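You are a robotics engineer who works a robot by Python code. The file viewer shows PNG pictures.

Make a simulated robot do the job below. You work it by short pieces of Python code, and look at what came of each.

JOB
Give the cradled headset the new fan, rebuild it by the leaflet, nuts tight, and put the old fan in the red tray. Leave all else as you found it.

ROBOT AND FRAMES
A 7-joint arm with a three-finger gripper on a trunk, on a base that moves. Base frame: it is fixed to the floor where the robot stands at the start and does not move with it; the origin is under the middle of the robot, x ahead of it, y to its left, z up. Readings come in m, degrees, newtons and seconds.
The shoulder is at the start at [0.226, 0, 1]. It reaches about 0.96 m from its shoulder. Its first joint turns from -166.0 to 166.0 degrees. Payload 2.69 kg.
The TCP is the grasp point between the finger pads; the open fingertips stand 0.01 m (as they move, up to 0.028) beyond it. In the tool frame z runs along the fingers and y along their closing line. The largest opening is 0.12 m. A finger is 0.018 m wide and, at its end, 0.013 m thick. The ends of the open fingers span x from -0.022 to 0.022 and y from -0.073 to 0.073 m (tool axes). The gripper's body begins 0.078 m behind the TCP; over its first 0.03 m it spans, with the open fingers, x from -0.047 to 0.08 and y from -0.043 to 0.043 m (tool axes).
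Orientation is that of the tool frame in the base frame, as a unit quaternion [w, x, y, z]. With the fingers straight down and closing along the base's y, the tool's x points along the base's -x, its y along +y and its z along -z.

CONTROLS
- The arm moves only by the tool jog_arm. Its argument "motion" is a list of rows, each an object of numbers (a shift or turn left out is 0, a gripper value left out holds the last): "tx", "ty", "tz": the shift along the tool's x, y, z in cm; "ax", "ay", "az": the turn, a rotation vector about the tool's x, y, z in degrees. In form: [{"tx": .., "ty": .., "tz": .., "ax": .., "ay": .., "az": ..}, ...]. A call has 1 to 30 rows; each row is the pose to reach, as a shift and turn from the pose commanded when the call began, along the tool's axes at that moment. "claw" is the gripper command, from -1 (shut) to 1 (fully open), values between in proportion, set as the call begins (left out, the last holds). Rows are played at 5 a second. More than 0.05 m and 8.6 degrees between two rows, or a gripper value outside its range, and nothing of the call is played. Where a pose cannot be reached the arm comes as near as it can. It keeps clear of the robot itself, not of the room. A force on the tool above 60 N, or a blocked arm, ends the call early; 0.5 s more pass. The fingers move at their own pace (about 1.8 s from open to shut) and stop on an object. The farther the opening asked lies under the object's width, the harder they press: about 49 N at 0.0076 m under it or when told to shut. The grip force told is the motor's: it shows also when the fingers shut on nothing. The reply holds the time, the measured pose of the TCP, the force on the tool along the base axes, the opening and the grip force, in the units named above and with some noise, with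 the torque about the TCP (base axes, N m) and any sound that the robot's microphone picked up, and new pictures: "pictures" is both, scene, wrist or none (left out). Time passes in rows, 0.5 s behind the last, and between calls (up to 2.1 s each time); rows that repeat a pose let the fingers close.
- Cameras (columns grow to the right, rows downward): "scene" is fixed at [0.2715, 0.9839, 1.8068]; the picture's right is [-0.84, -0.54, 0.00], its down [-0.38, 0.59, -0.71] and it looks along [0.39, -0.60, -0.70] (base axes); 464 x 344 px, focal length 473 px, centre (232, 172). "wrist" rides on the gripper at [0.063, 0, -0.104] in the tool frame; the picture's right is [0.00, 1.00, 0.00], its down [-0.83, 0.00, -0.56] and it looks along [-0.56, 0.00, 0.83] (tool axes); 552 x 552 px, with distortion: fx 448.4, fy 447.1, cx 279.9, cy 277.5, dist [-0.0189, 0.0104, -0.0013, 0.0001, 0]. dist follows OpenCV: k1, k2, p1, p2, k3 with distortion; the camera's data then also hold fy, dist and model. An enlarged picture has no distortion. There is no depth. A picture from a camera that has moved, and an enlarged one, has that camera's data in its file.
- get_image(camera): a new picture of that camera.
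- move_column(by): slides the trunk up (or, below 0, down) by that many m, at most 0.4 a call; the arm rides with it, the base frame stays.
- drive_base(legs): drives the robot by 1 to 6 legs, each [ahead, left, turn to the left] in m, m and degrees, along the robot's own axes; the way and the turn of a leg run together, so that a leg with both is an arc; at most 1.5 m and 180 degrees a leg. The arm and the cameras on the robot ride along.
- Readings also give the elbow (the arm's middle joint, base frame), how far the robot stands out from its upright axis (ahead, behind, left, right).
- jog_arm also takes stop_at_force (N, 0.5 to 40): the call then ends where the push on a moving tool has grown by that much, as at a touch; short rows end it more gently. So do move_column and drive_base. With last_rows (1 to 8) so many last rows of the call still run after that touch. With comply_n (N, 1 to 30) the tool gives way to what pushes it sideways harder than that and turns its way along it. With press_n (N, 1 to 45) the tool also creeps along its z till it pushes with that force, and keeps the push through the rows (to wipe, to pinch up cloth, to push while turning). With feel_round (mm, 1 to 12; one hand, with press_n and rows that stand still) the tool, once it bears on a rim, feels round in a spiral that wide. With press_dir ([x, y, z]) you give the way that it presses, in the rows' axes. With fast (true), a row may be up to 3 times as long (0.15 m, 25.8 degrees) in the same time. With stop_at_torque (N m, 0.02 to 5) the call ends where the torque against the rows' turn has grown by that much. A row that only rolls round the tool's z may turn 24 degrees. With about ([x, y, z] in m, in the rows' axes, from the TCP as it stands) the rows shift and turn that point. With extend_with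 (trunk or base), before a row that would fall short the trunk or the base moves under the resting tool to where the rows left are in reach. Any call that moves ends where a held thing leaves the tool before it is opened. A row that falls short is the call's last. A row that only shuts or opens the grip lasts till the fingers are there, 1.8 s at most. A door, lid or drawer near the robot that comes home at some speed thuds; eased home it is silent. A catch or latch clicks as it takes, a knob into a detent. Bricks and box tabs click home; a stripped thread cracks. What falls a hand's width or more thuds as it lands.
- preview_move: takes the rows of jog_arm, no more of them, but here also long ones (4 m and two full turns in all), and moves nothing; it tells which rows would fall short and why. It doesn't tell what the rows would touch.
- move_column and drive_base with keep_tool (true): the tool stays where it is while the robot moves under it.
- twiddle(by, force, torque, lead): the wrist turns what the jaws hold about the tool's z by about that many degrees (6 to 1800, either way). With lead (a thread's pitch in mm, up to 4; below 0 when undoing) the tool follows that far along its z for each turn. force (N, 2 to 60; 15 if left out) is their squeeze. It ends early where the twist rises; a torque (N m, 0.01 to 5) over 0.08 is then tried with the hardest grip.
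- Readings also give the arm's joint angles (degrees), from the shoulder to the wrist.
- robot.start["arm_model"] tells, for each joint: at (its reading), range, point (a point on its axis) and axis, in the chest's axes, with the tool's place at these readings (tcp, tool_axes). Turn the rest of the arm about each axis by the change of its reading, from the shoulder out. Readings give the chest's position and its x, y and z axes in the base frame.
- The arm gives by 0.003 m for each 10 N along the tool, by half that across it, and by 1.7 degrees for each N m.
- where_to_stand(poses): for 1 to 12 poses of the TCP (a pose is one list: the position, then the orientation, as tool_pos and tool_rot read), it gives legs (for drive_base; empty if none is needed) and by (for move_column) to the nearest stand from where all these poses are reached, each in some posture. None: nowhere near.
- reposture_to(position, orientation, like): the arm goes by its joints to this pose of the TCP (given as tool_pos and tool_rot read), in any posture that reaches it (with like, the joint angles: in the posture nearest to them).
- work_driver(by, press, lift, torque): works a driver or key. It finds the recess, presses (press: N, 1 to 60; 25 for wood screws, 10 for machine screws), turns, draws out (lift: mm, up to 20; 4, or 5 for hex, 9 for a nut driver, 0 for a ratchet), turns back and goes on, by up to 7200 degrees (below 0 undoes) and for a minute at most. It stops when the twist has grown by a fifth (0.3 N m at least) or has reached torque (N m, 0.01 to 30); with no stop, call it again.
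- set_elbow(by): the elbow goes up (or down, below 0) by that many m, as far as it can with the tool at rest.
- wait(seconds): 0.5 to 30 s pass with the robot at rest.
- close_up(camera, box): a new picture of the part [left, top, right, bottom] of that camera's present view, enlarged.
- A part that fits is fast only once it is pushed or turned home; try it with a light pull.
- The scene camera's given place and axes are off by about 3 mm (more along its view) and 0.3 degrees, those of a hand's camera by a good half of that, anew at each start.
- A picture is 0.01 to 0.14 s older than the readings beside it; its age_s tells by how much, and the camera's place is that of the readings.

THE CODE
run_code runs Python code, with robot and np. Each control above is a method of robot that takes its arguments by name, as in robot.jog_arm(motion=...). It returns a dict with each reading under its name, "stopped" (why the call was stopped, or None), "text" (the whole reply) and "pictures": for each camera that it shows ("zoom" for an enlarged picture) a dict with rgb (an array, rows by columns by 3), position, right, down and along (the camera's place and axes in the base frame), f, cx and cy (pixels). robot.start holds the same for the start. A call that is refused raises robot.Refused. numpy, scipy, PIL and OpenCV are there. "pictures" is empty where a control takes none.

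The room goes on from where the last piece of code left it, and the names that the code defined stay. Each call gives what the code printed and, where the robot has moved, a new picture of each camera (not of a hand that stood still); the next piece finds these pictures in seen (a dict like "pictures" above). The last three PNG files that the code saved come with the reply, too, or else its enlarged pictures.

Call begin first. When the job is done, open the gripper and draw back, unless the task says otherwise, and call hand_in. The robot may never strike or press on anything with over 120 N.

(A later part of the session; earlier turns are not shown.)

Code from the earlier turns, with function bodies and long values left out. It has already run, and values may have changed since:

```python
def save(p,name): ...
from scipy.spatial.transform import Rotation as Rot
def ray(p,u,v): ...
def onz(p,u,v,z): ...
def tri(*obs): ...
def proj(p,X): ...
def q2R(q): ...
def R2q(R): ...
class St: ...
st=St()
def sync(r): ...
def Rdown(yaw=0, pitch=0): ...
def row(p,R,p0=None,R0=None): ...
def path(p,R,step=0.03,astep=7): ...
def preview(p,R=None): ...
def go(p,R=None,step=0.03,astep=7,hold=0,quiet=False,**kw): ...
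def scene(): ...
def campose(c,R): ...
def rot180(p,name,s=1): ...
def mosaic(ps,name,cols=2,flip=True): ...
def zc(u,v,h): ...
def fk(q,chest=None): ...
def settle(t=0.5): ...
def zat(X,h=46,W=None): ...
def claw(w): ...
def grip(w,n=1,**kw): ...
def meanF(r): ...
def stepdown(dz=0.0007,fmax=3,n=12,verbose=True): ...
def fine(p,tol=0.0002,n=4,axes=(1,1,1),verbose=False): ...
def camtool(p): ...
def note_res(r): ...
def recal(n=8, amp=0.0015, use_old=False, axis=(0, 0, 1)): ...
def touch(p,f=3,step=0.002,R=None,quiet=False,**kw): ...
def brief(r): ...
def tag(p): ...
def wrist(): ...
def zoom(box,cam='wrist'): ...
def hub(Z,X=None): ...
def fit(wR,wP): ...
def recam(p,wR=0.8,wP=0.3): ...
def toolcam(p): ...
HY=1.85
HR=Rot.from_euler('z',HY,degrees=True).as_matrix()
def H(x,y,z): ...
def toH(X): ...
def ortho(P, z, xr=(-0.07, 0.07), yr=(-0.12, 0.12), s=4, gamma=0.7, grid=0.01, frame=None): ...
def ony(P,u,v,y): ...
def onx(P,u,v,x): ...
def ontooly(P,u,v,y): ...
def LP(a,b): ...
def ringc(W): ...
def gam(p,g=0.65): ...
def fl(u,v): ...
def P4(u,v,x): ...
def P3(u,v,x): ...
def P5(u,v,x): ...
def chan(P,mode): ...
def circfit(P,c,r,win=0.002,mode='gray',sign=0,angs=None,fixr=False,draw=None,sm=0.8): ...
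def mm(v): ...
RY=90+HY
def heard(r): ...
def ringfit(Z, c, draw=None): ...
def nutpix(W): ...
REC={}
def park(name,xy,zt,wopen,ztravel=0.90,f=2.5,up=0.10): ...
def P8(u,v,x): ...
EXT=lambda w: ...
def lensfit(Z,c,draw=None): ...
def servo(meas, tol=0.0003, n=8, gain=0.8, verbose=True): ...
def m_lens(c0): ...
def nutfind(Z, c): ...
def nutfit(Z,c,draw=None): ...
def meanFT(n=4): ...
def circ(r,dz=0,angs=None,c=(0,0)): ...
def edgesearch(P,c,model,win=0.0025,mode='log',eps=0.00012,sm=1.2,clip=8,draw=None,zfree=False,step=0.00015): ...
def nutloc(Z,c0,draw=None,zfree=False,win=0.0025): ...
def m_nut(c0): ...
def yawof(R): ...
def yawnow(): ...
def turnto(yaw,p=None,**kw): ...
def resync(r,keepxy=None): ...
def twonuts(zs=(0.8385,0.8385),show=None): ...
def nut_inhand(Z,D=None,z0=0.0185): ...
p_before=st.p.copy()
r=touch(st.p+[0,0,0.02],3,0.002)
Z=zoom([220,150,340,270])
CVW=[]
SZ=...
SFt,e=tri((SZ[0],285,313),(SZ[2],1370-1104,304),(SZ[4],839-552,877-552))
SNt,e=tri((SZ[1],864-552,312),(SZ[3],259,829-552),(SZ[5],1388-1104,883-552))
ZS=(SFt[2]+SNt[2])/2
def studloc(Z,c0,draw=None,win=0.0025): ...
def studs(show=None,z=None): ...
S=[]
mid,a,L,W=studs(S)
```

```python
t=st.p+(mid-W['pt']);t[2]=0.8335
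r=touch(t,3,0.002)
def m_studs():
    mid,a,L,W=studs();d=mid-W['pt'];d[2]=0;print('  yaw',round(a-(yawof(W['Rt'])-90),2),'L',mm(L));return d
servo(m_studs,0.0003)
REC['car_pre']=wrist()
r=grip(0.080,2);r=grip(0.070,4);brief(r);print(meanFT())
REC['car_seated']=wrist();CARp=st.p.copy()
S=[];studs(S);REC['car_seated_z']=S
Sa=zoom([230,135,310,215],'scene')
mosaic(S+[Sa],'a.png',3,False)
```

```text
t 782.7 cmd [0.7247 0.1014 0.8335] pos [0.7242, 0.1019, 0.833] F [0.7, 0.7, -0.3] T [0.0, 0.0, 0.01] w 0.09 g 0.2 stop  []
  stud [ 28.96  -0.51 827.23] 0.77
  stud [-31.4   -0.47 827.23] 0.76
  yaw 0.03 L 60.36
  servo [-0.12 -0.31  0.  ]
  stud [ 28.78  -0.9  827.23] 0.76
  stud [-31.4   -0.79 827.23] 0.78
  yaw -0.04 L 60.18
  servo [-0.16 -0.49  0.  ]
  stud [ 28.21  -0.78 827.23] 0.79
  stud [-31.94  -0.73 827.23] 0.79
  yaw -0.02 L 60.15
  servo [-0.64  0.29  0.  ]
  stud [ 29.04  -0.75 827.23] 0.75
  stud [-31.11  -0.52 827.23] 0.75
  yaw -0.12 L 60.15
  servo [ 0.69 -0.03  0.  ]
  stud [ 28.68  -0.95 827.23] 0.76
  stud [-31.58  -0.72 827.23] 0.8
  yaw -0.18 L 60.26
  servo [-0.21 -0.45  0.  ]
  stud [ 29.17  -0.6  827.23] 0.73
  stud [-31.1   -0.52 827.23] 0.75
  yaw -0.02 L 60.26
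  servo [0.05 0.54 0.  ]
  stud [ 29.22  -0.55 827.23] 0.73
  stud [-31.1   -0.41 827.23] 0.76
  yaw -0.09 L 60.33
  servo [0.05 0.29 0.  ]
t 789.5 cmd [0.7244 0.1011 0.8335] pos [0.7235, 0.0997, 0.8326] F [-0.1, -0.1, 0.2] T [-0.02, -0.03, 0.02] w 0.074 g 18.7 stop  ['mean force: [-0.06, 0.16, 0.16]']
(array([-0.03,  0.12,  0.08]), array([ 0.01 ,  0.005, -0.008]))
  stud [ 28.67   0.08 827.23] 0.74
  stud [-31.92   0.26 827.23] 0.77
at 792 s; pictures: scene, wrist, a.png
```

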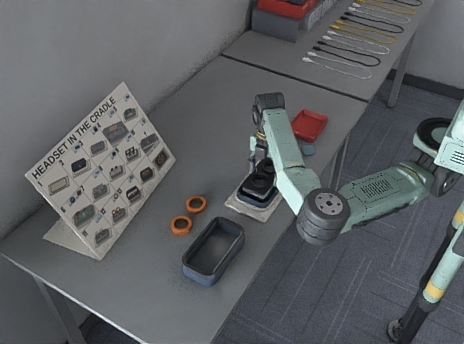

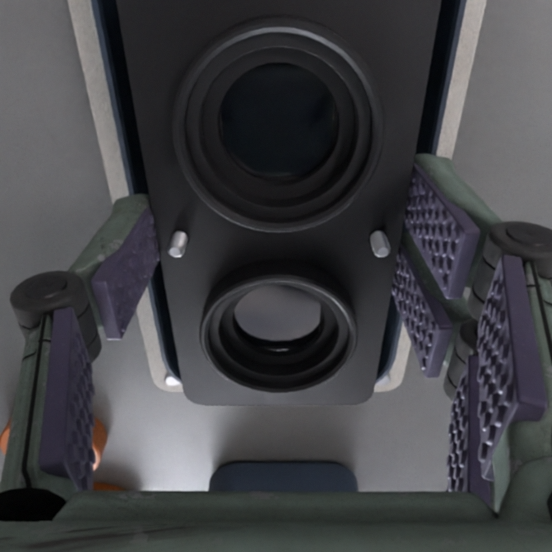

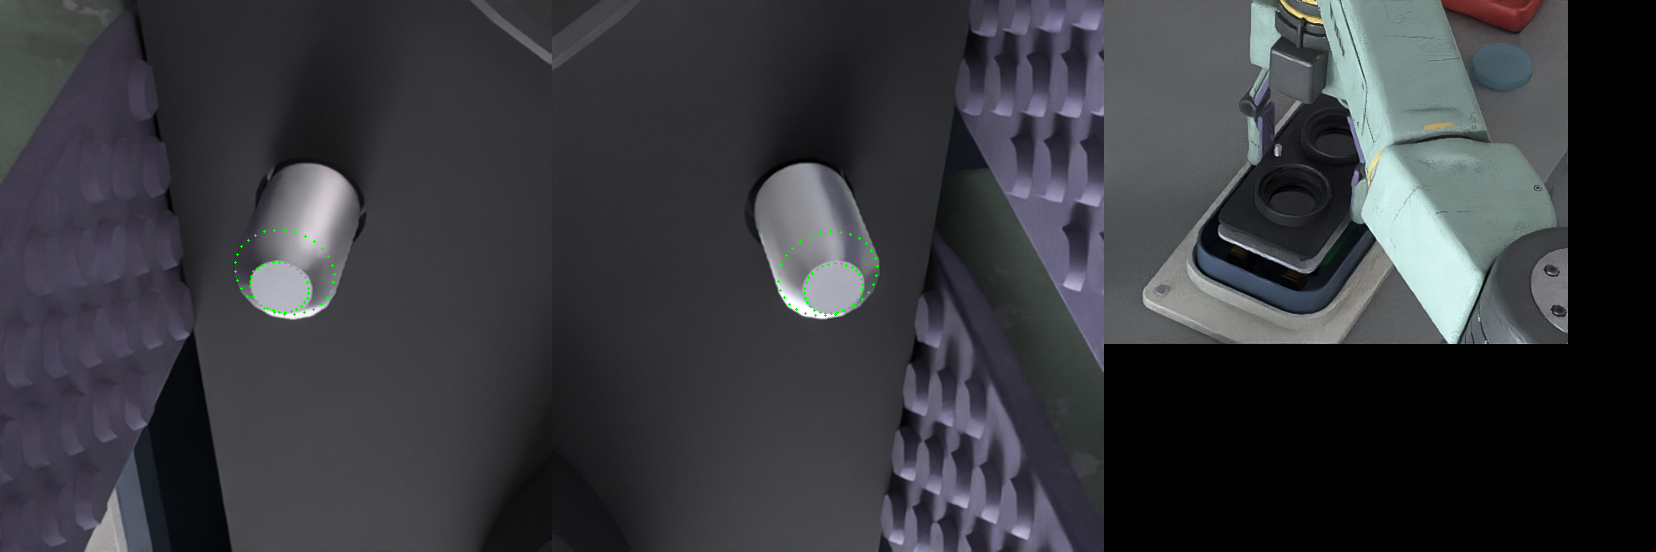

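```python
CARseq=[]
for dz in (0.004,0.010,0.014,0.020,0.035):
    r=touch(CARp+[0,0,dz],2.5,0.001 if dz<0.02 else 0.002)
    if r['stopped']: break
    W=wrist();CARseq.append((dz,W,[zat(st.p+HR@np.array([s*0.03,0,-0.0157]),46,W) for s in (1,-1)]))
print(meanFT())
mosaic([gam(z) for c in CARseq[1:4] for z in c[2]],'a.png',2,False)
Sa=zoom([230,125,310,205],'scene');save(Sa,'b.png')
```

```text
t 792.9 cmd [0.7244 0.1011 0.8375] pos [0.7245, 0.0999, 0.8354] F [0.1, 0.2, 0.2] T [-0.01, 0.02, 0.0] w 0.074 g 18.5 stop  []
t 794.6 cmd [0.7244 0.1011 0.8435] pos [0.7241, 0.1019, 0.8405] F [-0.3, 0.2, -1.2] T [-0.01, -0.02, 0.0] w 0.074 g 19.2 stop  []
t 796.0 cmd [0.7244 0.1011 0.8475] pos [0.724, 0.1015, 0.847] F [-0.2, 0.6, -0.8] T [0.02, 0.02, -0.01] w 0.074 g 18.9 stop  []
t 797.1 cmd [0.7244 0.1011 0.8535] pos [0.7241, 0.0999, 0.8525] F [0.4, -0.1, -0.1] T [-0.02, -0.02, 0.0] w 0.074 g 18.5 stop  []
t 799.0 cmd [0.7244 0.1011 0.8685] pos [0.7233, 0.1008, 0.8677] F [-0.4, -0.3, -0.2] T [0.04, -0.01, 0.02] w 0.074 g 19.2 stop  []
(array([-0.12,  0.04, -0.44]), array([-0.005, -0.002, -0.005]))
at 801 s; pictures: scene, wrist, a.png, b.png
```

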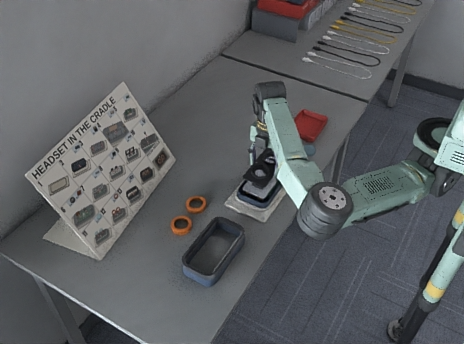

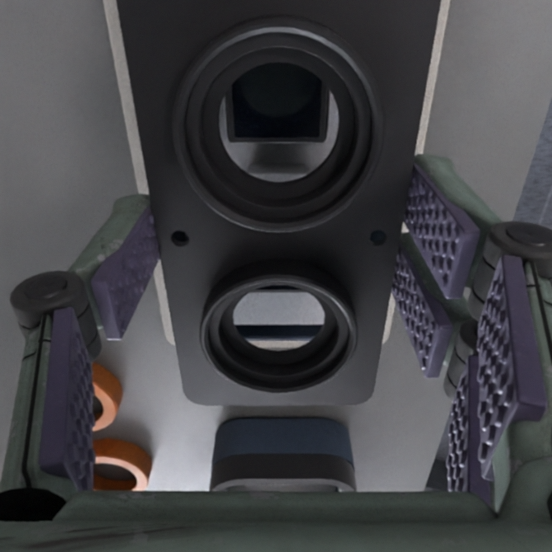

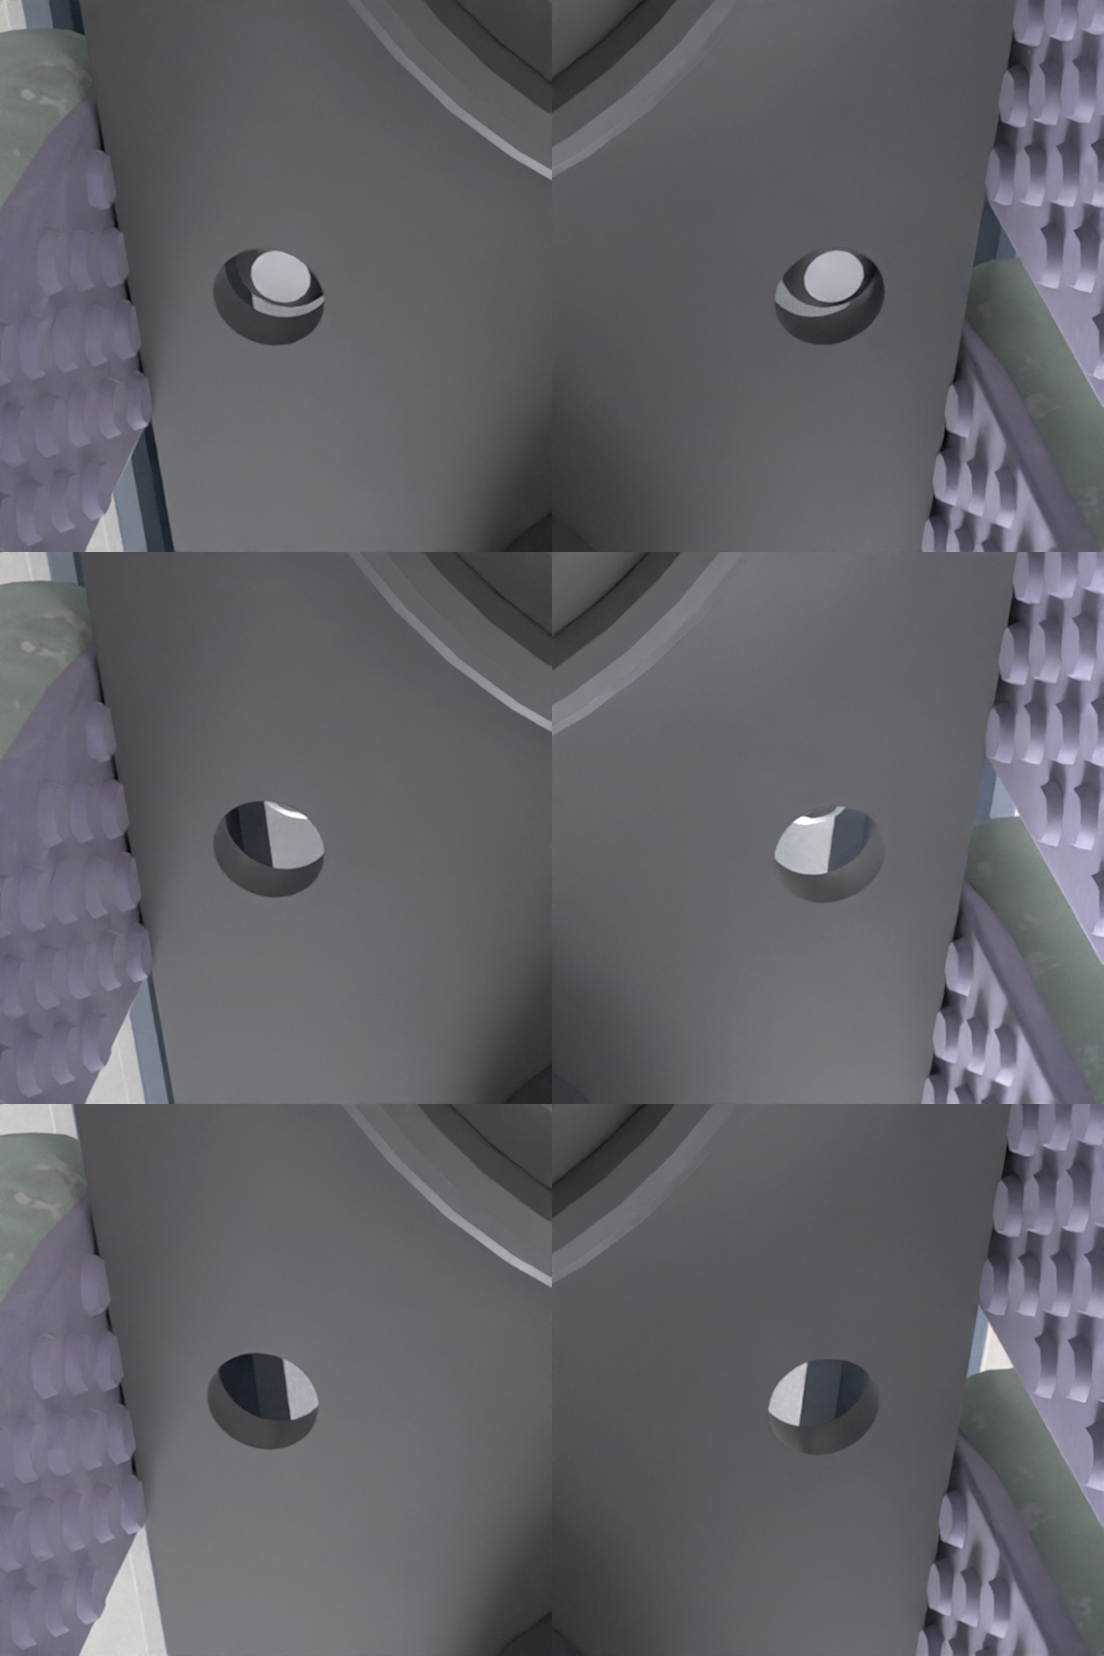

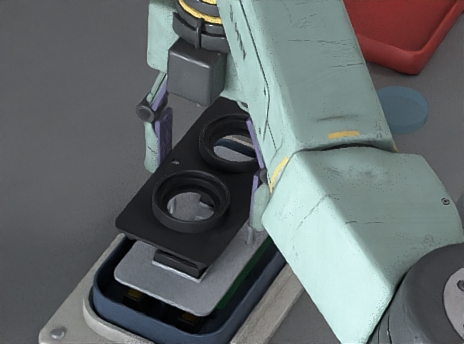

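```python
go(st.p+[0,0,0.03],quiet=True)
ok=park('carrier',(0.885,0.125),0.789,0.090)
grip(0.12)
FV=[]
for yaw in (180,0,90):
    R=Rdown(yaw+HY)
    turnto(yaw+HY,H(0,0,0.885)+R[:,0]*0.02+[0,0,0.0],hold=2)
    FV.append(wrist())
mosaic([REC['carrier_open'],REC['carrier_above']],'a.png',2,False)
mosaic([ortho(W,0.804,gamma=0.6) for W in FV[:2]],'b.png',1,False)
```

```text
t 807.5 cmd [0.885  0.125  0.7888] pos [0.8864, 0.1248, 0.7888] F [0.2, 1.1, -0.1] T [-0.02, -0.01, 0.01] w 0.0735 g 18.5 stop stopped in row 10: the force on the tool changed by as much as was ask []
rest [ 0.06  0.26 -0.3 ] [0.8864, 0.1248, 0.7888]
at 824 s; pictures: scene, wrist, a.png, b.png
```

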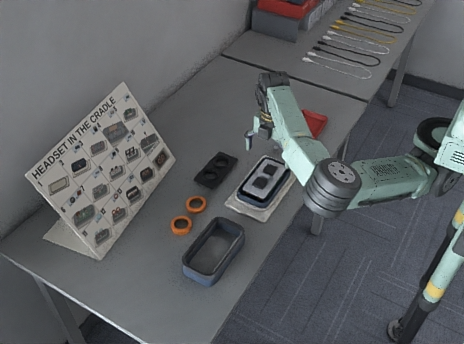

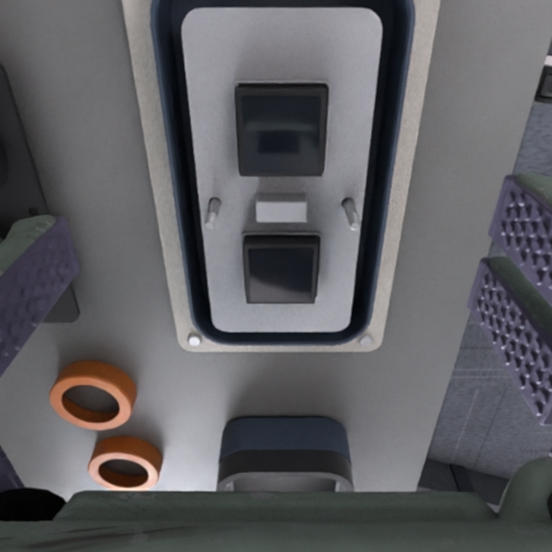

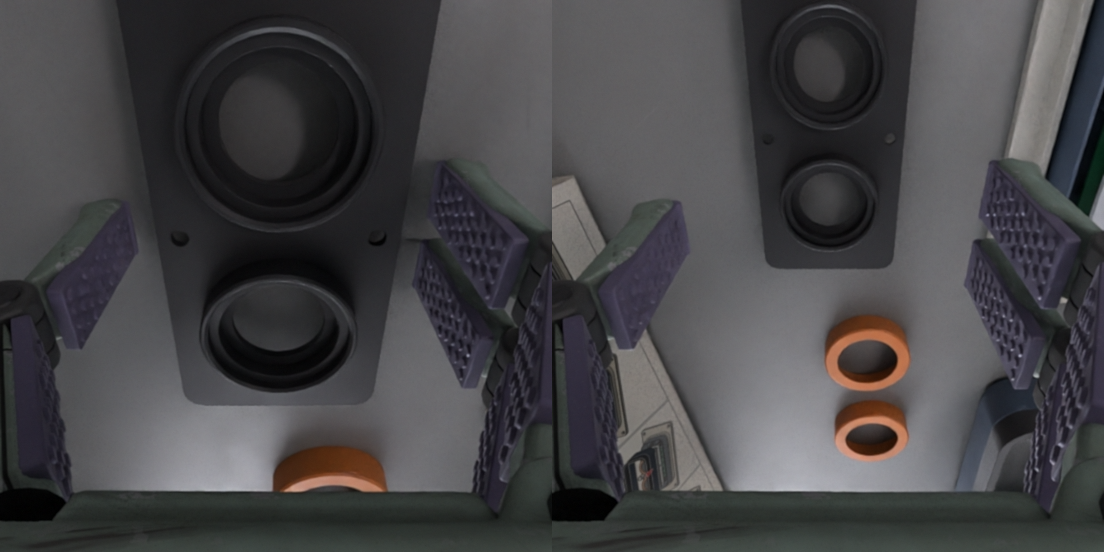

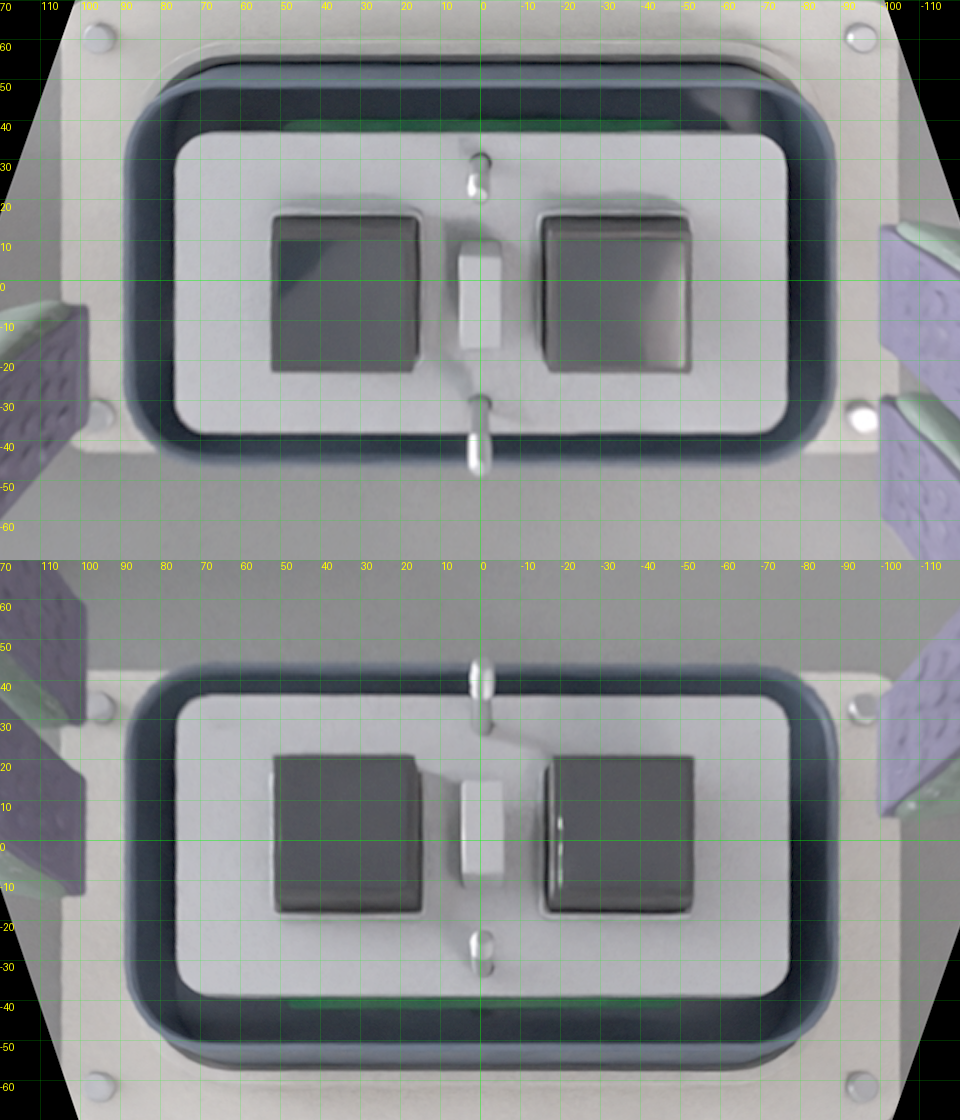

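```python
turnto(150,[0.80,0.10,0.92])
R=Rdown(180+HY,25);p=campose(H(0.2,0,0.905),R);print(p)
go([0.84,0.105,0.90],R,quiet=True)
r=go(p,R,hold=2)
SW9=wrist();SZ9=zat(H(0.0,0.033,0.808),56,SW9);SZ10=zat(H(0.0,-0.033,0.808),56,SW9);SZ11=zat(H(0.0,0,0.81),56,SW9)
mosaic([gam(SZ10),gam(SZ11),gam(SZ9)],'a.png',3)
```

```text
[0.8247 0.1048 0.8374]
t 829.3 cmd [0.8247 0.1048 0.8374] pos [0.8238, 0.1039, 0.8373] F [-0.2, -0.6, 0.3] T [0.01, -0.01, 0.0] w 0.1201 g 0.0 stop  ['mean force: [0.23, -0.23, -0.49]']
at 829 s; pictures: scene, wrist, a.png
```

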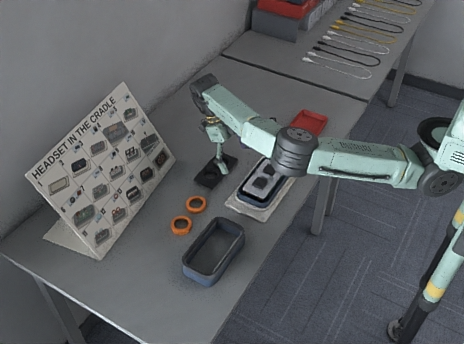

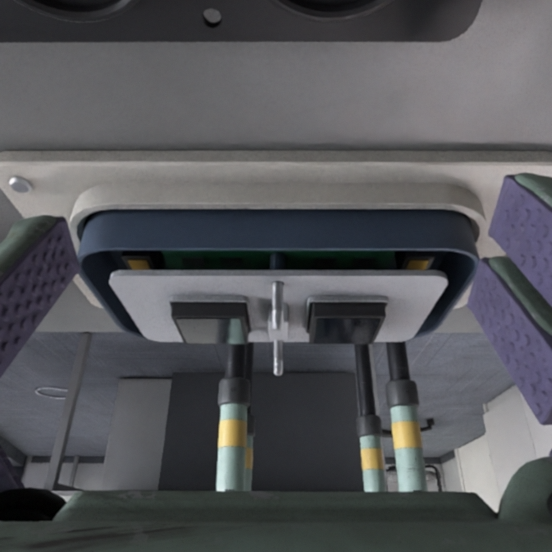

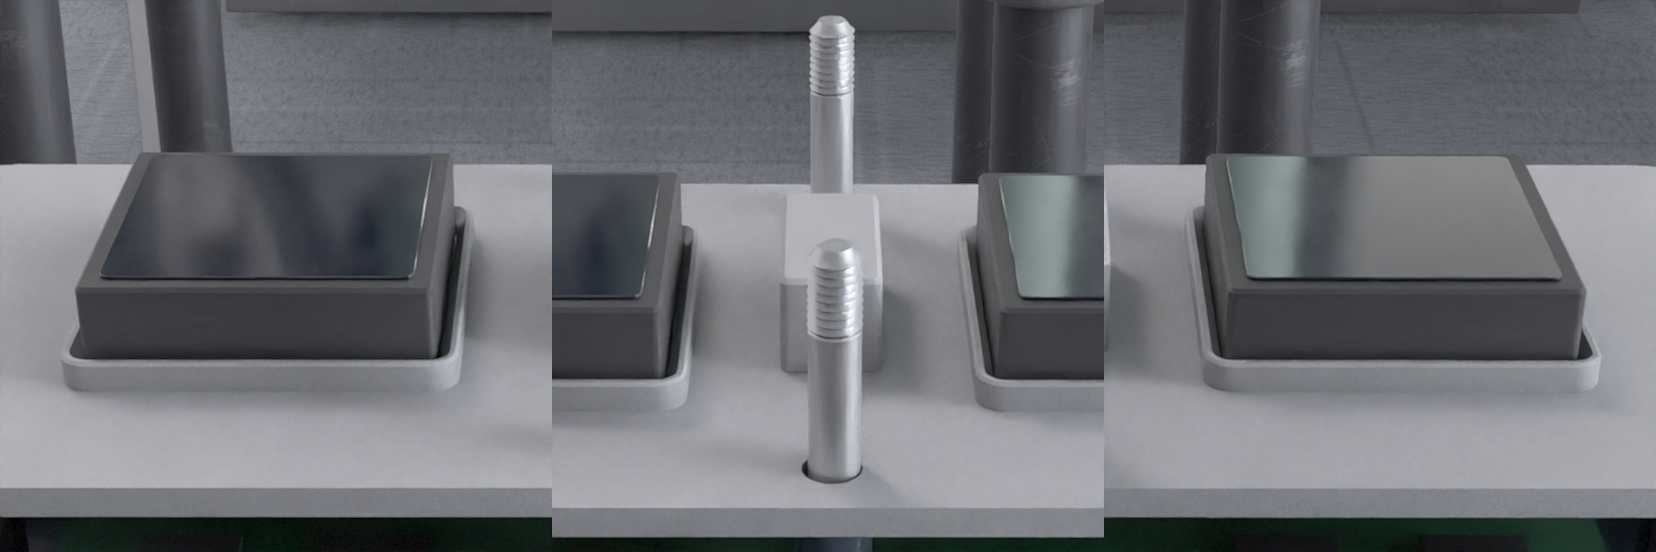

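```python
def Q(P,u,v,z):
    return (toH(onz(P,*fl(u,v),z))*1000).round(1)
def Qx(P,u,v,x): return (onx(P,*fl(u,v),x)*1000).round(1)
print('frame front/back',Q(SZ10,250,488,0.804),Q(SZ10,500,164,0.804))
a=Q(SZ10,250,391,0.804);print('pocket foot',a,'pocket rim',Qx(SZ10,250,364,a[0]/1000))
for z in (0.812,0.813,0.814): print(z,'disp corners',Q(SZ10,77,289,z),Q(SZ10,432,289,z),Q(SZ10,453,152,z),Q(SZ10,139,152,z))
print('pocket outer L,R',Q(SZ10,61,355,0.8065),Q(SZ10,463,355,0.8065),'inner',Q(SZ10,70,352,0.8065),Q(SZ10,454,352,0.8065))
a=Q(SZ11,790-552,372,0.804);print('block foot',a,'top',Qx(SZ11,790-552,280,a[0]/1000),Qx(SZ11,883-552,280,a[0]/1000),Qx(SZ11,780-552,280,a[0]/1000))
go([0.83,0.105,0.90],quiet=True)
turnto(RY,H(0,0.033,0.885));grip(0.046)
go(H(0,0.033,0.858),Rdown(RY),hold=2,quiet=True)
Z=zat(H(0,0.033,0.812),80);save(gam(Z),'a.png')
```

```text
frame front/back [ 35.5 -31.2 804. ] [-38.9 -11.7 804. ]
pocket foot [ 17.4 -33.7 804. ] pocket rim [ 17.4 -33.4 807. ]
0.812 disp corners [ 11.4 -50.6 812. ] [ 11.5 -16.2 812. ] [-23.1 -16.1 812. ] [-23.2 -50.8 812. ]
0.813 disp corners [ 13.4 -50.1 813. ] [ 13.5 -16.  813. ] [-20.7 -15.9 813. ] [-20.8 -50.2 813. ]
0.814 disp corners [ 15.5 -49.5 814. ] [ 15.6 -15.9 814. ] [-18.2 -15.8 814. ] [-18.4 -49.7 814. ]
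pocket outer L,R [ 14.6 -52.2 806.5] [ 14.7 -13.2 806.5] inner [ 14.  -51.4 806.5] [ 14.1 -14.1 806.5]
block foot [  9.4  -3.7 804. ] top [  9.4  -3.6 814. ] [  9.4   5.4 814. ] [  9.4  -4.6 814. ]
at 836 s; pictures: scene, wrist, a.png
```

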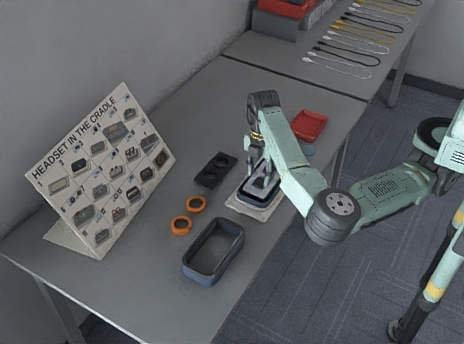

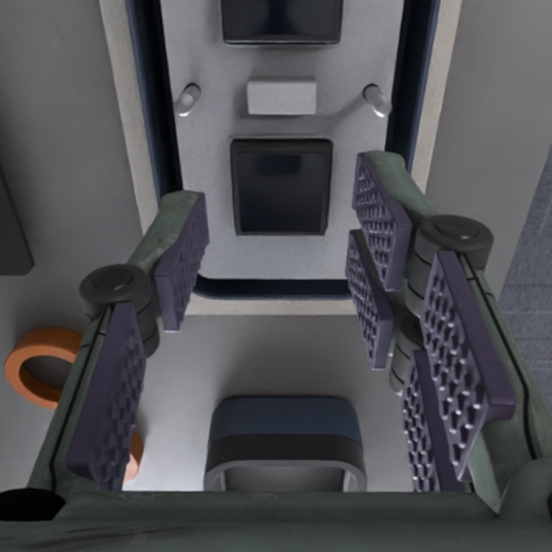

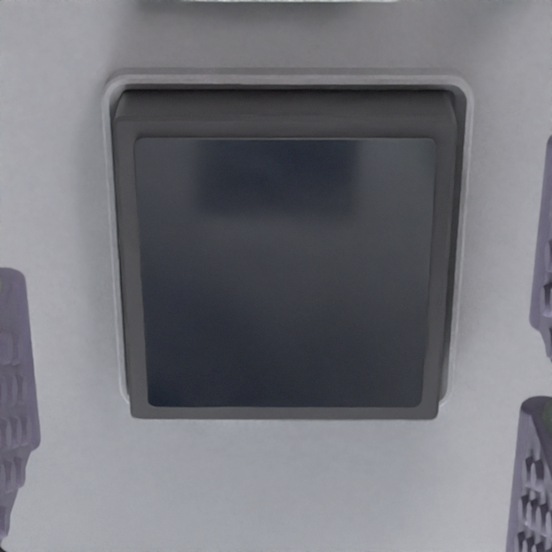

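```python
def rect(hx,hy,dz=0,yaw=None,sides='abcd',n=24,inset=0.002,c=(0,0)):
    # a:+x  b:-x  c:+y  d:-y
    Rz=Rot.from_euler('z',HY if yaw is None else yaw,degrees=True).as_matrix();P=[];N=[]
    for s in sides:
        if s in 'ab':
            sg=1 if s=='a' else -1;t=np.linspace(-hy+inset,hy-inset,n);P.append(np.c_[np.full(n,sg*hx),t,np.full(n,dz)]);N.append(np.tile([sg,0,0],(n,1)))
        else:
            sg=1 if s=='c' else -1;t=np.linspace(-hx+inset,hx-inset,n);P.append(np.c_[t,np.full(n,sg*hy),np.full(n,dz)]);N.append(np.tile([0,sg,0],(n,1)))
    return (np.concatenate(P)+[c[0],c[1],0])@Rz.T,np.concatenate(N).astype(float)@Rz.T
def disploc(Z,c0,D=None,zfree=False):
    return edgesearch(Z,c0,[rect(0.015,0.015,0.0003),rect(0.017,0.017,-0.0002,sides='abc')],draw=D,zfree=zfree,clip=6)
def m_disp(c0,show=None):
    def f():
        Z=zat(c0,85);D=Z['rgb'].copy();c,q=disploc(Z,c0,D);d=c-Z['pt'];d[2]=0
        if show is not None: show.append(gam(dict(rgb=D)))
        if q<0.4: raise Exception('bad fit %s'%q)
        return d
    return f
S=[];c0=H(-0.001,0.033,0.814)
d=m_disp(c0,S)();print(mm(d))
t=st.p+d;t[2]=0.8366
r=touch(t,3,0.002)
servo(m_disp(c0,S),0.0004)
Z=zat(c0,85);c,q=disploc(Z,c0,None,True);print('free z',mm(c-Z['pt']),q)
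mosaic([S[0],S[-1]],'a.png',2,False)
```

```text
[-0.38 -0.79  0.  ]
t 838.1 cmd [0.7244 0.1338 0.8366] pos [0.7235, 0.1341, 0.8374] F [-0.9, -0.1, -0.7] T [0.0, 0.0, -0.01] w 0.0462 g 0.1 stop  []
  servo [-0.11 -0.47  0.  ]
  servo [-0.08 -0.44  0.  ]
  servo [-0.75  0.19  0.  ]
  servo [0.18 0.68 0.  ]
  servo [ 0.05 -0.01  0.  ]
free z [  0.     0.16 -22.97] 0.9310484528541565
at 841 s; pictures: scene, wrist, a.png
```

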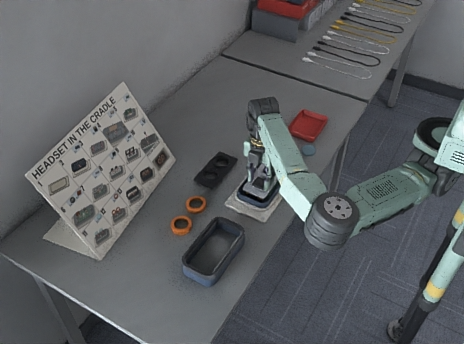

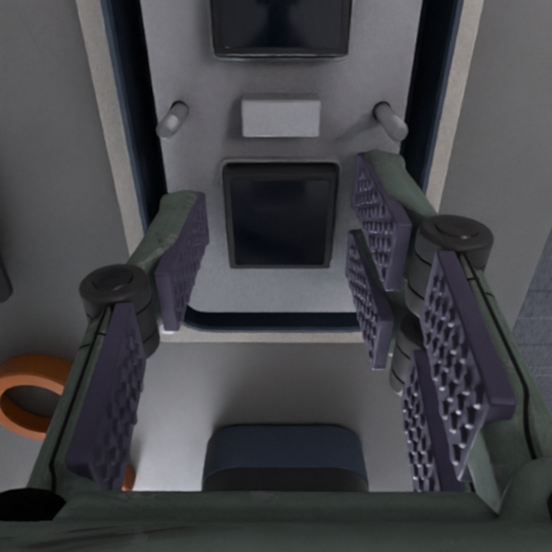

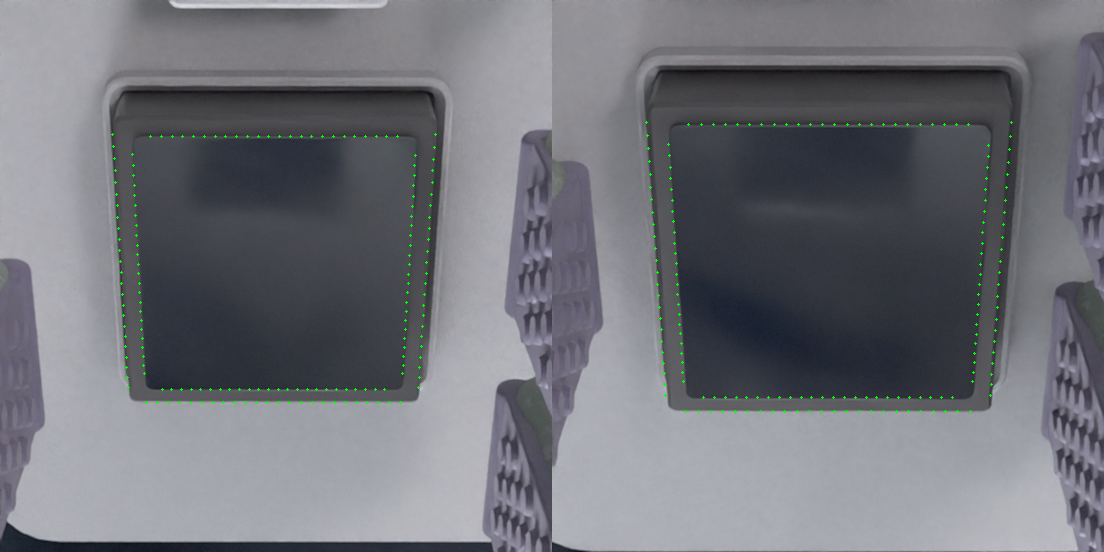

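```python
r=grip(0.039,2);r=grip(0.030,4);brief(r)
REC['dispL_seated']=wrist();DGpL=st.p.copy()
assert 0.0315<r['width']<0.0355
r=touch(st.p+[0,0,0.012],2.5,0.001)
REC['dispL_up']=wrist()
assert not r['stopped']
go(st.p+[0,0,0.045],quiet=True)
preview([0.95,-0.01,0.80]);
ok=park('dispL',(0.95,-0.015),0.7926,0.046)
go(H(-0.001,-0.033,0.90),quiet=True)
go(H(-0.001,-0.033,0.858),hold=2,quiet=True)
S=[];c0=H(-0.001,-0.033,0.814)
d=m_disp(c0,S)();print(mm(d))
mosaic([REC['dispL_up'],REC['dispL_open'],S[0]],'a.png',3,False)
```

```text
t 842.9 cmd [0.7238 0.1337 0.8366] pos [0.7251, 0.1337, 0.8364] F [0.1, -0.7, -0.2] T [-0.02, 0.02, 0.05] w 0.0341 g 18.6 stop  ['mean force: [-0.22, 0.01, -0.11]']
t 845.8 cmd [0.7238 0.1337 0.8486] pos [0.7244, 0.1337, 0.8491] F [0.3, 0.2, 0.4] T [0.0, -0.01, -0.02] w 0.0341 g 18.1 stop  []
every row is in reach
t 853.3 cmd [ 0.95   -0.015   0.7922] pos [0.95, -0.017, 0.7922] F [-0.7, 0.6, 0.0] T [0.04, 0.0, 0.01] w 0.0341 g 18.6 stop stopped in row 11: the force on the tool changed by as much as was ask []
rest [-0.17  0.13  0.5 ] [0.95, -0.017, 0.7922]
[-0.31 -1.37  0.  ]
at 860 s; pictures: scene, wrist, a.png
```

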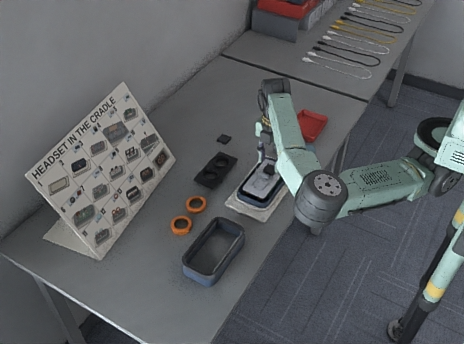

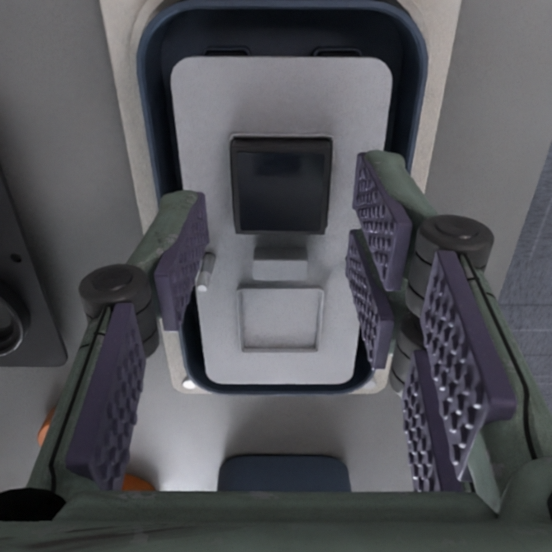

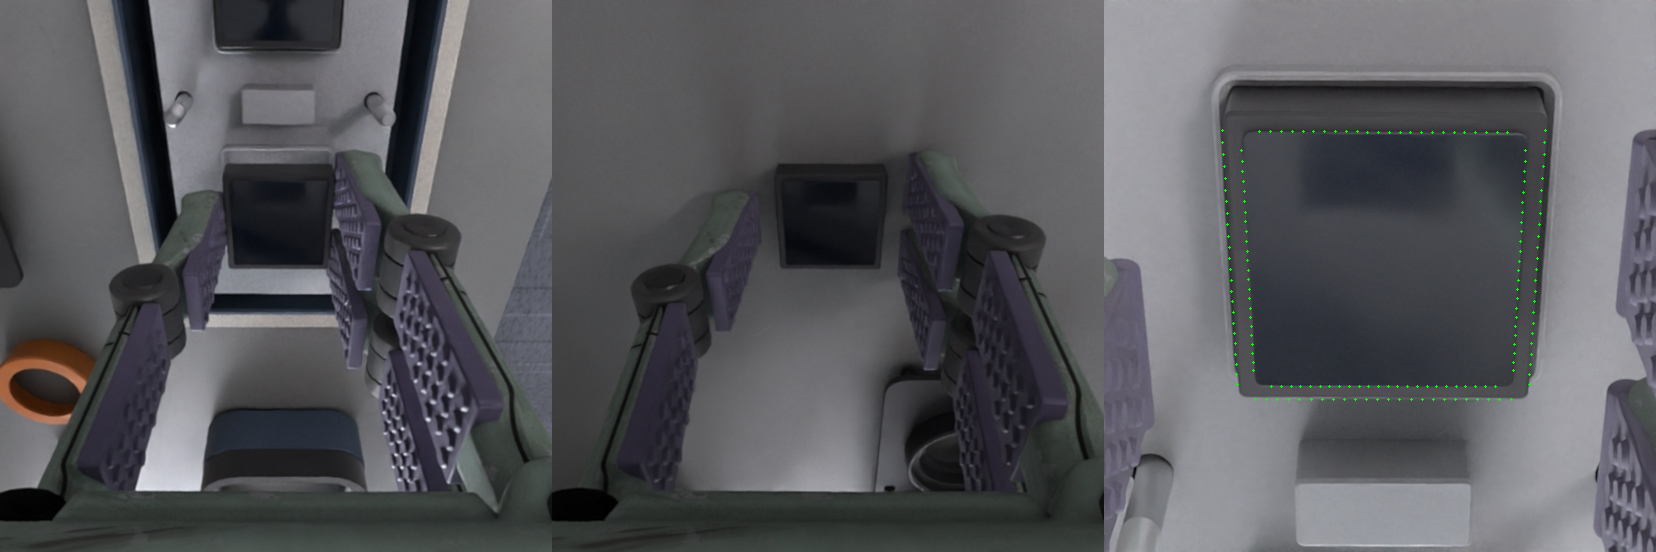

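```python
t=st.p+d;t[2]=0.8366
r=touch(t,3,0.002);assert not r['stopped']
servo(m_disp(c0,S),0.0005)
Z=zat(c0,85);c,q=disploc(Z,c0,None,True);print('free z',mm(c-Z['pt']),q)
r=grip(0.039,2);r=grip(0.030,4);brief(r)
REC['dispR_seated']=wrist();DGpR=st.p.copy()
assert 0.0315<r['width']<0.0355
r=touch(st.p+[0,0,0.012],2.5,0.001)
REC['dispR_up']=wrist()
assert not r['stopped']
go(st.p+[0,0,0.045],quiet=True)
ok=park('dispR',(0.95,-0.085),0.7926,0.046)
go(H(-0.001,0,0.90),quiet=True)
grip(0.032)
go(H(-0.001,-0.0005,0.862),hold=2,quiet=True)
mosaic([REC['dispR_up'],REC['dispR_open']],'a.png',2,False)
```

```text
t 862.3 cmd [0.7256 0.0672 0.8366] pos [0.7248, 0.0664, 0.8381] F [0.5, 0.5, -0.2] T [0.02, 0.0, 0.04] w 0.0462 g 0.1 stop  []
  servo [0.87 0.39 0.  ]
  servo [0.82 0.47 0.  ]
  servo [-0.46 -0.4   0.  ]
free z [ -0.43  -0.49 -23.06] 0.8738253712654114
t 865.7 cmd [0.7269 0.0679 0.8366] pos [0.7266, 0.0689, 0.8374] F [-0.4, 0.0, 0.3] T [0.0, -0.02, -0.02] w 0.0341 g 23.1 stop  ['mean force: [-0.05, -0.07, -0.1]']
t 868.6 cmd [0.7269 0.0679 0.8486] pos [0.7267, 0.0676, 0.8501] F [-0.3, -0.2, -0.6] T [0.01, -0.05, 0.02] w 0.0341 g 22.6 stop  []
t 877.0 cmd [ 0.95   -0.085   0.7934] pos [0.9484, -0.0847, 0.7934] F [0.4, -0.4, -0.3] T [0.02, 0.0, -0.01] w 0.0341 g 22.7 stop stopped in row 14: the force on the tool changed by as much as was ask []
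rest [-0.23 -0.3   0.21] [0.9485, -0.0847, 0.7934]
at 884 s; pictures: scene, wrist, a.png
```

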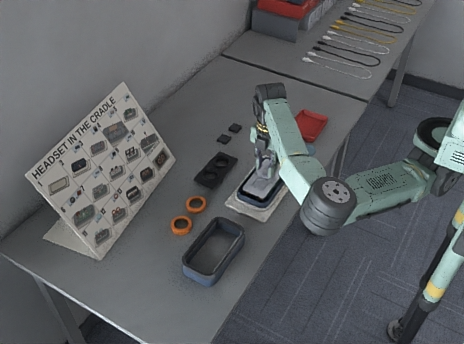

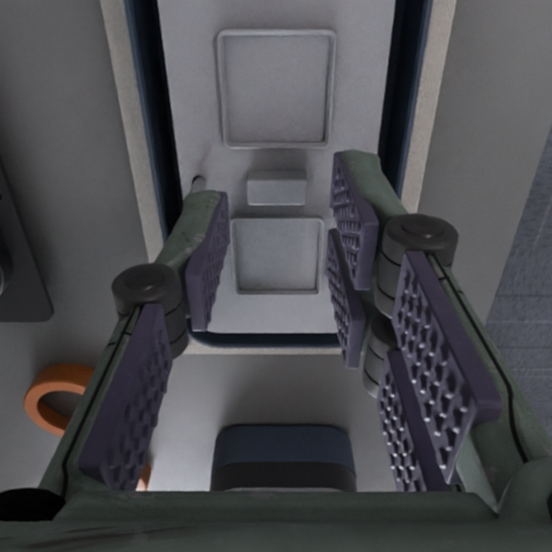

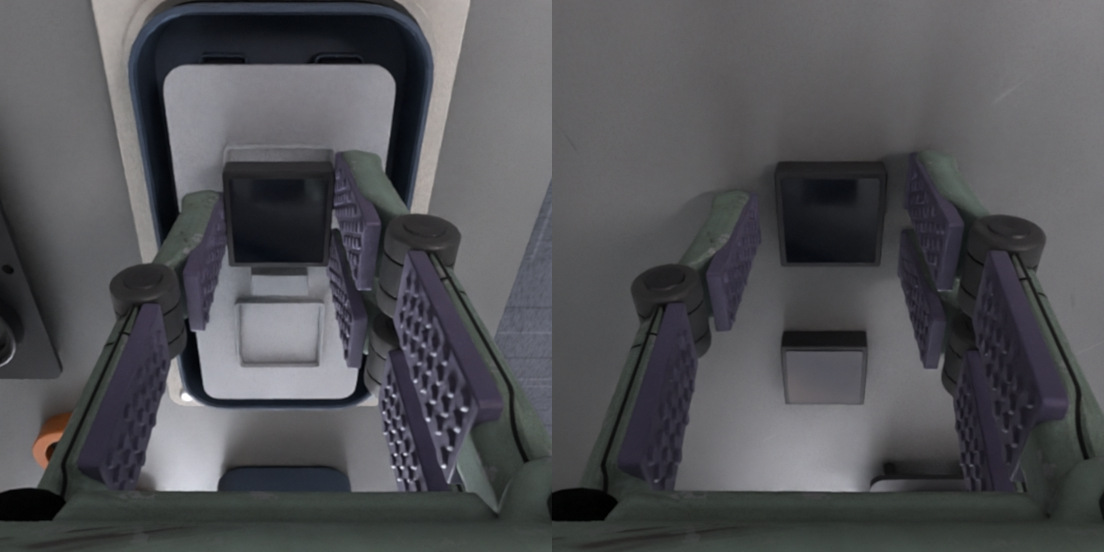

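```python
go(st.p+[0,0,0.015],quiet=True);grip(0.022)
FY=180+HY
turnto(FY);go(H(-0.001,0,0.858),hold=2,quiet=True)
def blockloc(Z,c0,D=None,zfree=False,yaw=None):
    return edgesearch(Z,c0,[rect(0.011,0.005,-0.0002,yaw=yaw,n=16,inset=0.0012)],draw=D,zfree=zfree,clip=4)
def m_block(c0,show=None):
    def f():
        Z=zat(c0,60);D=Z['rgb'].copy();c,q=blockloc(Z,c0,D);d=c-Z['pt'];d[2]=0
        if show is not None: show.append(dict(rgb=D))
        if q<0.3: raise Exception('bad fit %s'%q)
        return d
    return f
S=[];c0=H(-0.001,0,0.814)
d=m_block(c0,S)();print(mm(d))
mid,a,L,W=studs(S);print(mm(mid-W['pt']),a,mm(L))
mosaic(S,'a.png',3,False)
```

```text
[ 0.5  -0.55  0.  ]
  stud [ 29.22  -0.47 827.23] 0.59
  stud [-30.6   -0.58 827.23] 0.82
[  0.44  -0.12 -30.66] 1.961009093015028 59.82
at 890 s; pictures: scene, wrist, a.png
```

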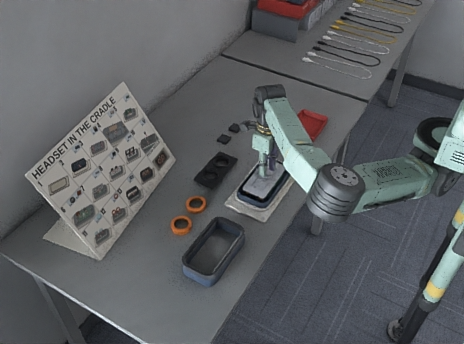

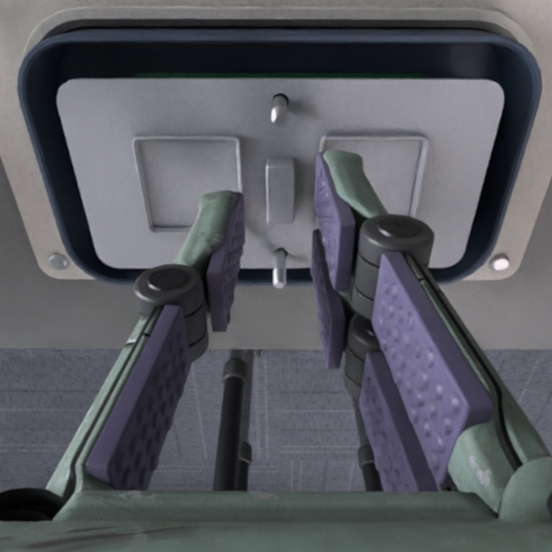

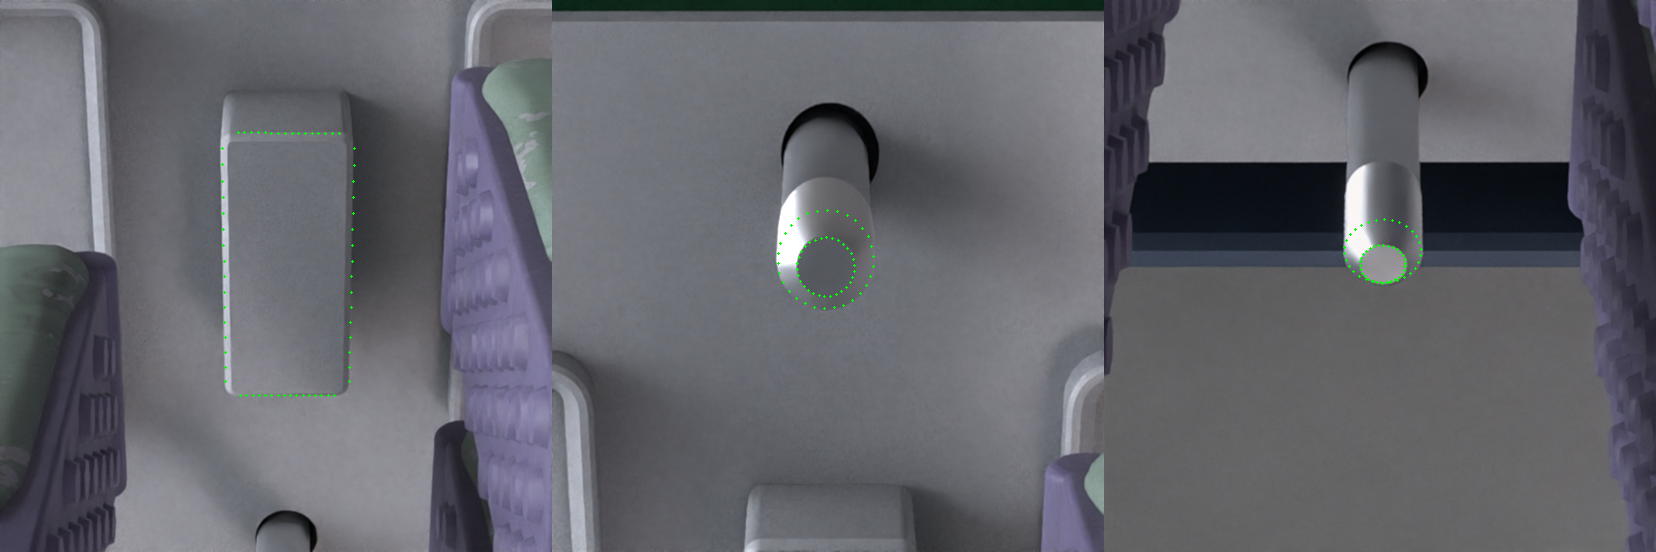

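```python
t=st.p+(mid-W['pt']);t[2]=0.836
r=touch(t,2.5,0.0015);assert not r['stopped']
servo(m_studs,0.0004)
r=grip(0.015,2);r=grip(0.003,4);brief(r);print(meanFT())
REC['frame_seated']=wrist();FRp=st.p.copy()
S=[];studs(S);REC['frame_seated_z']=S
assert 0.007<r['width']<0.012
FRseq=[]
for dz in (0.004,0.012,0.023,0.028,0.04):
    r=touch(FRp+[0,0,dz],3,0.001 if dz<0.03 else 0.002)
    if r['stopped']: break
    W=wrist();FRseq.append((dz,W,[zat(st.p+HR@np.array([s*0.03,0,-0.032]),46,W) for s in (1,-1)]))
print(meanFT())
mosaic([z for c in FRseq[1:4] for z in c[2]],'a.png',2,False)
```

```text
t 893.3 cmd [0.7252 0.1014 0.836 ] pos [0.7254, 0.1009, 0.836] F [0.3, -0.3, -0.2] T [-0.04, -0.02, 0.01] w 0.0227 g 0.1 stop  []
  stud [ 29.98   0.02 827.23] 0.59
  stud [-29.59  -0.03 827.23] 0.79
  yaw 270.15 L 59.58
  servo [0.78 0.28 0.  ]
  stud [ 29.5   -0.1  827.23] 0.57
  stud [-30.18  -0.24 827.23] 0.77
  yaw 270.15 L 59.67
  servo [-0.26 -0.2   0.  ]
t 896.4 cmd [0.7259 0.1017 0.836 ] pos [0.7255, 0.101, 0.8362] F [0.4, -0.2, -0.4] T [0.01, -0.02, -0.02] w 0.0099 g 38.0 stop  ['mean force: [0.08, -0.11, 0.11]']
(array([ 0.07, -0.26, -0.04]), array([0.005, 0.008, 0.01 ]))
  stud [ 29.51  -0.05 827.23] 0.57
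  stud [-30.19  -0.16 827.23] 0.78
t 899.6 cmd [0.7259 0.1017 0.84  ] pos [0.7262, 0.1005, 0.8397] F [0.0, 0.3, -0.1] T [0.0, 0.01, -0.01] w 0.0099 g 37.7 stop  []
t 901.7 cmd [0.7259 0.1017 0.848 ] pos [0.7266, 0.1008, 0.8481] F [0.5, -1.0, -1.0] T [0.01, -0.02, 0.02] w 0.0099 g 38.1 stop  []
t 904.4 cmd [0.7259 0.1017 0.859 ] pos [0.7251, 0.1016, 0.8586] F [0.2, 0.7, 0.1] T [0.02, 0.0, -0.01] w 0.0099 g 37.7 stop  []
t 906.0 cmd [0.7259 0.1017 0.864 ] pos [0.725, 0.1015, 0.8651] F [-0.1, -0.8, -0.3] T [0.0, -0.02, -0.01] w 0.0099 g 37.7 stop  []
t 907.7 cmd [0.7259 0.1017 0.876 ] pos [0.7267, 0.102, 0.8768] F [0.7, -0.1, -0.5] T [0.01, 0.0, 0.03] w 0.0099 g 38.3 stop  []
(array([ 0.01,  0.14, -0.48]), array([-0.025,  0.005, -0.002]))
at 910 s; pictures: scene, wrist, a.png
```

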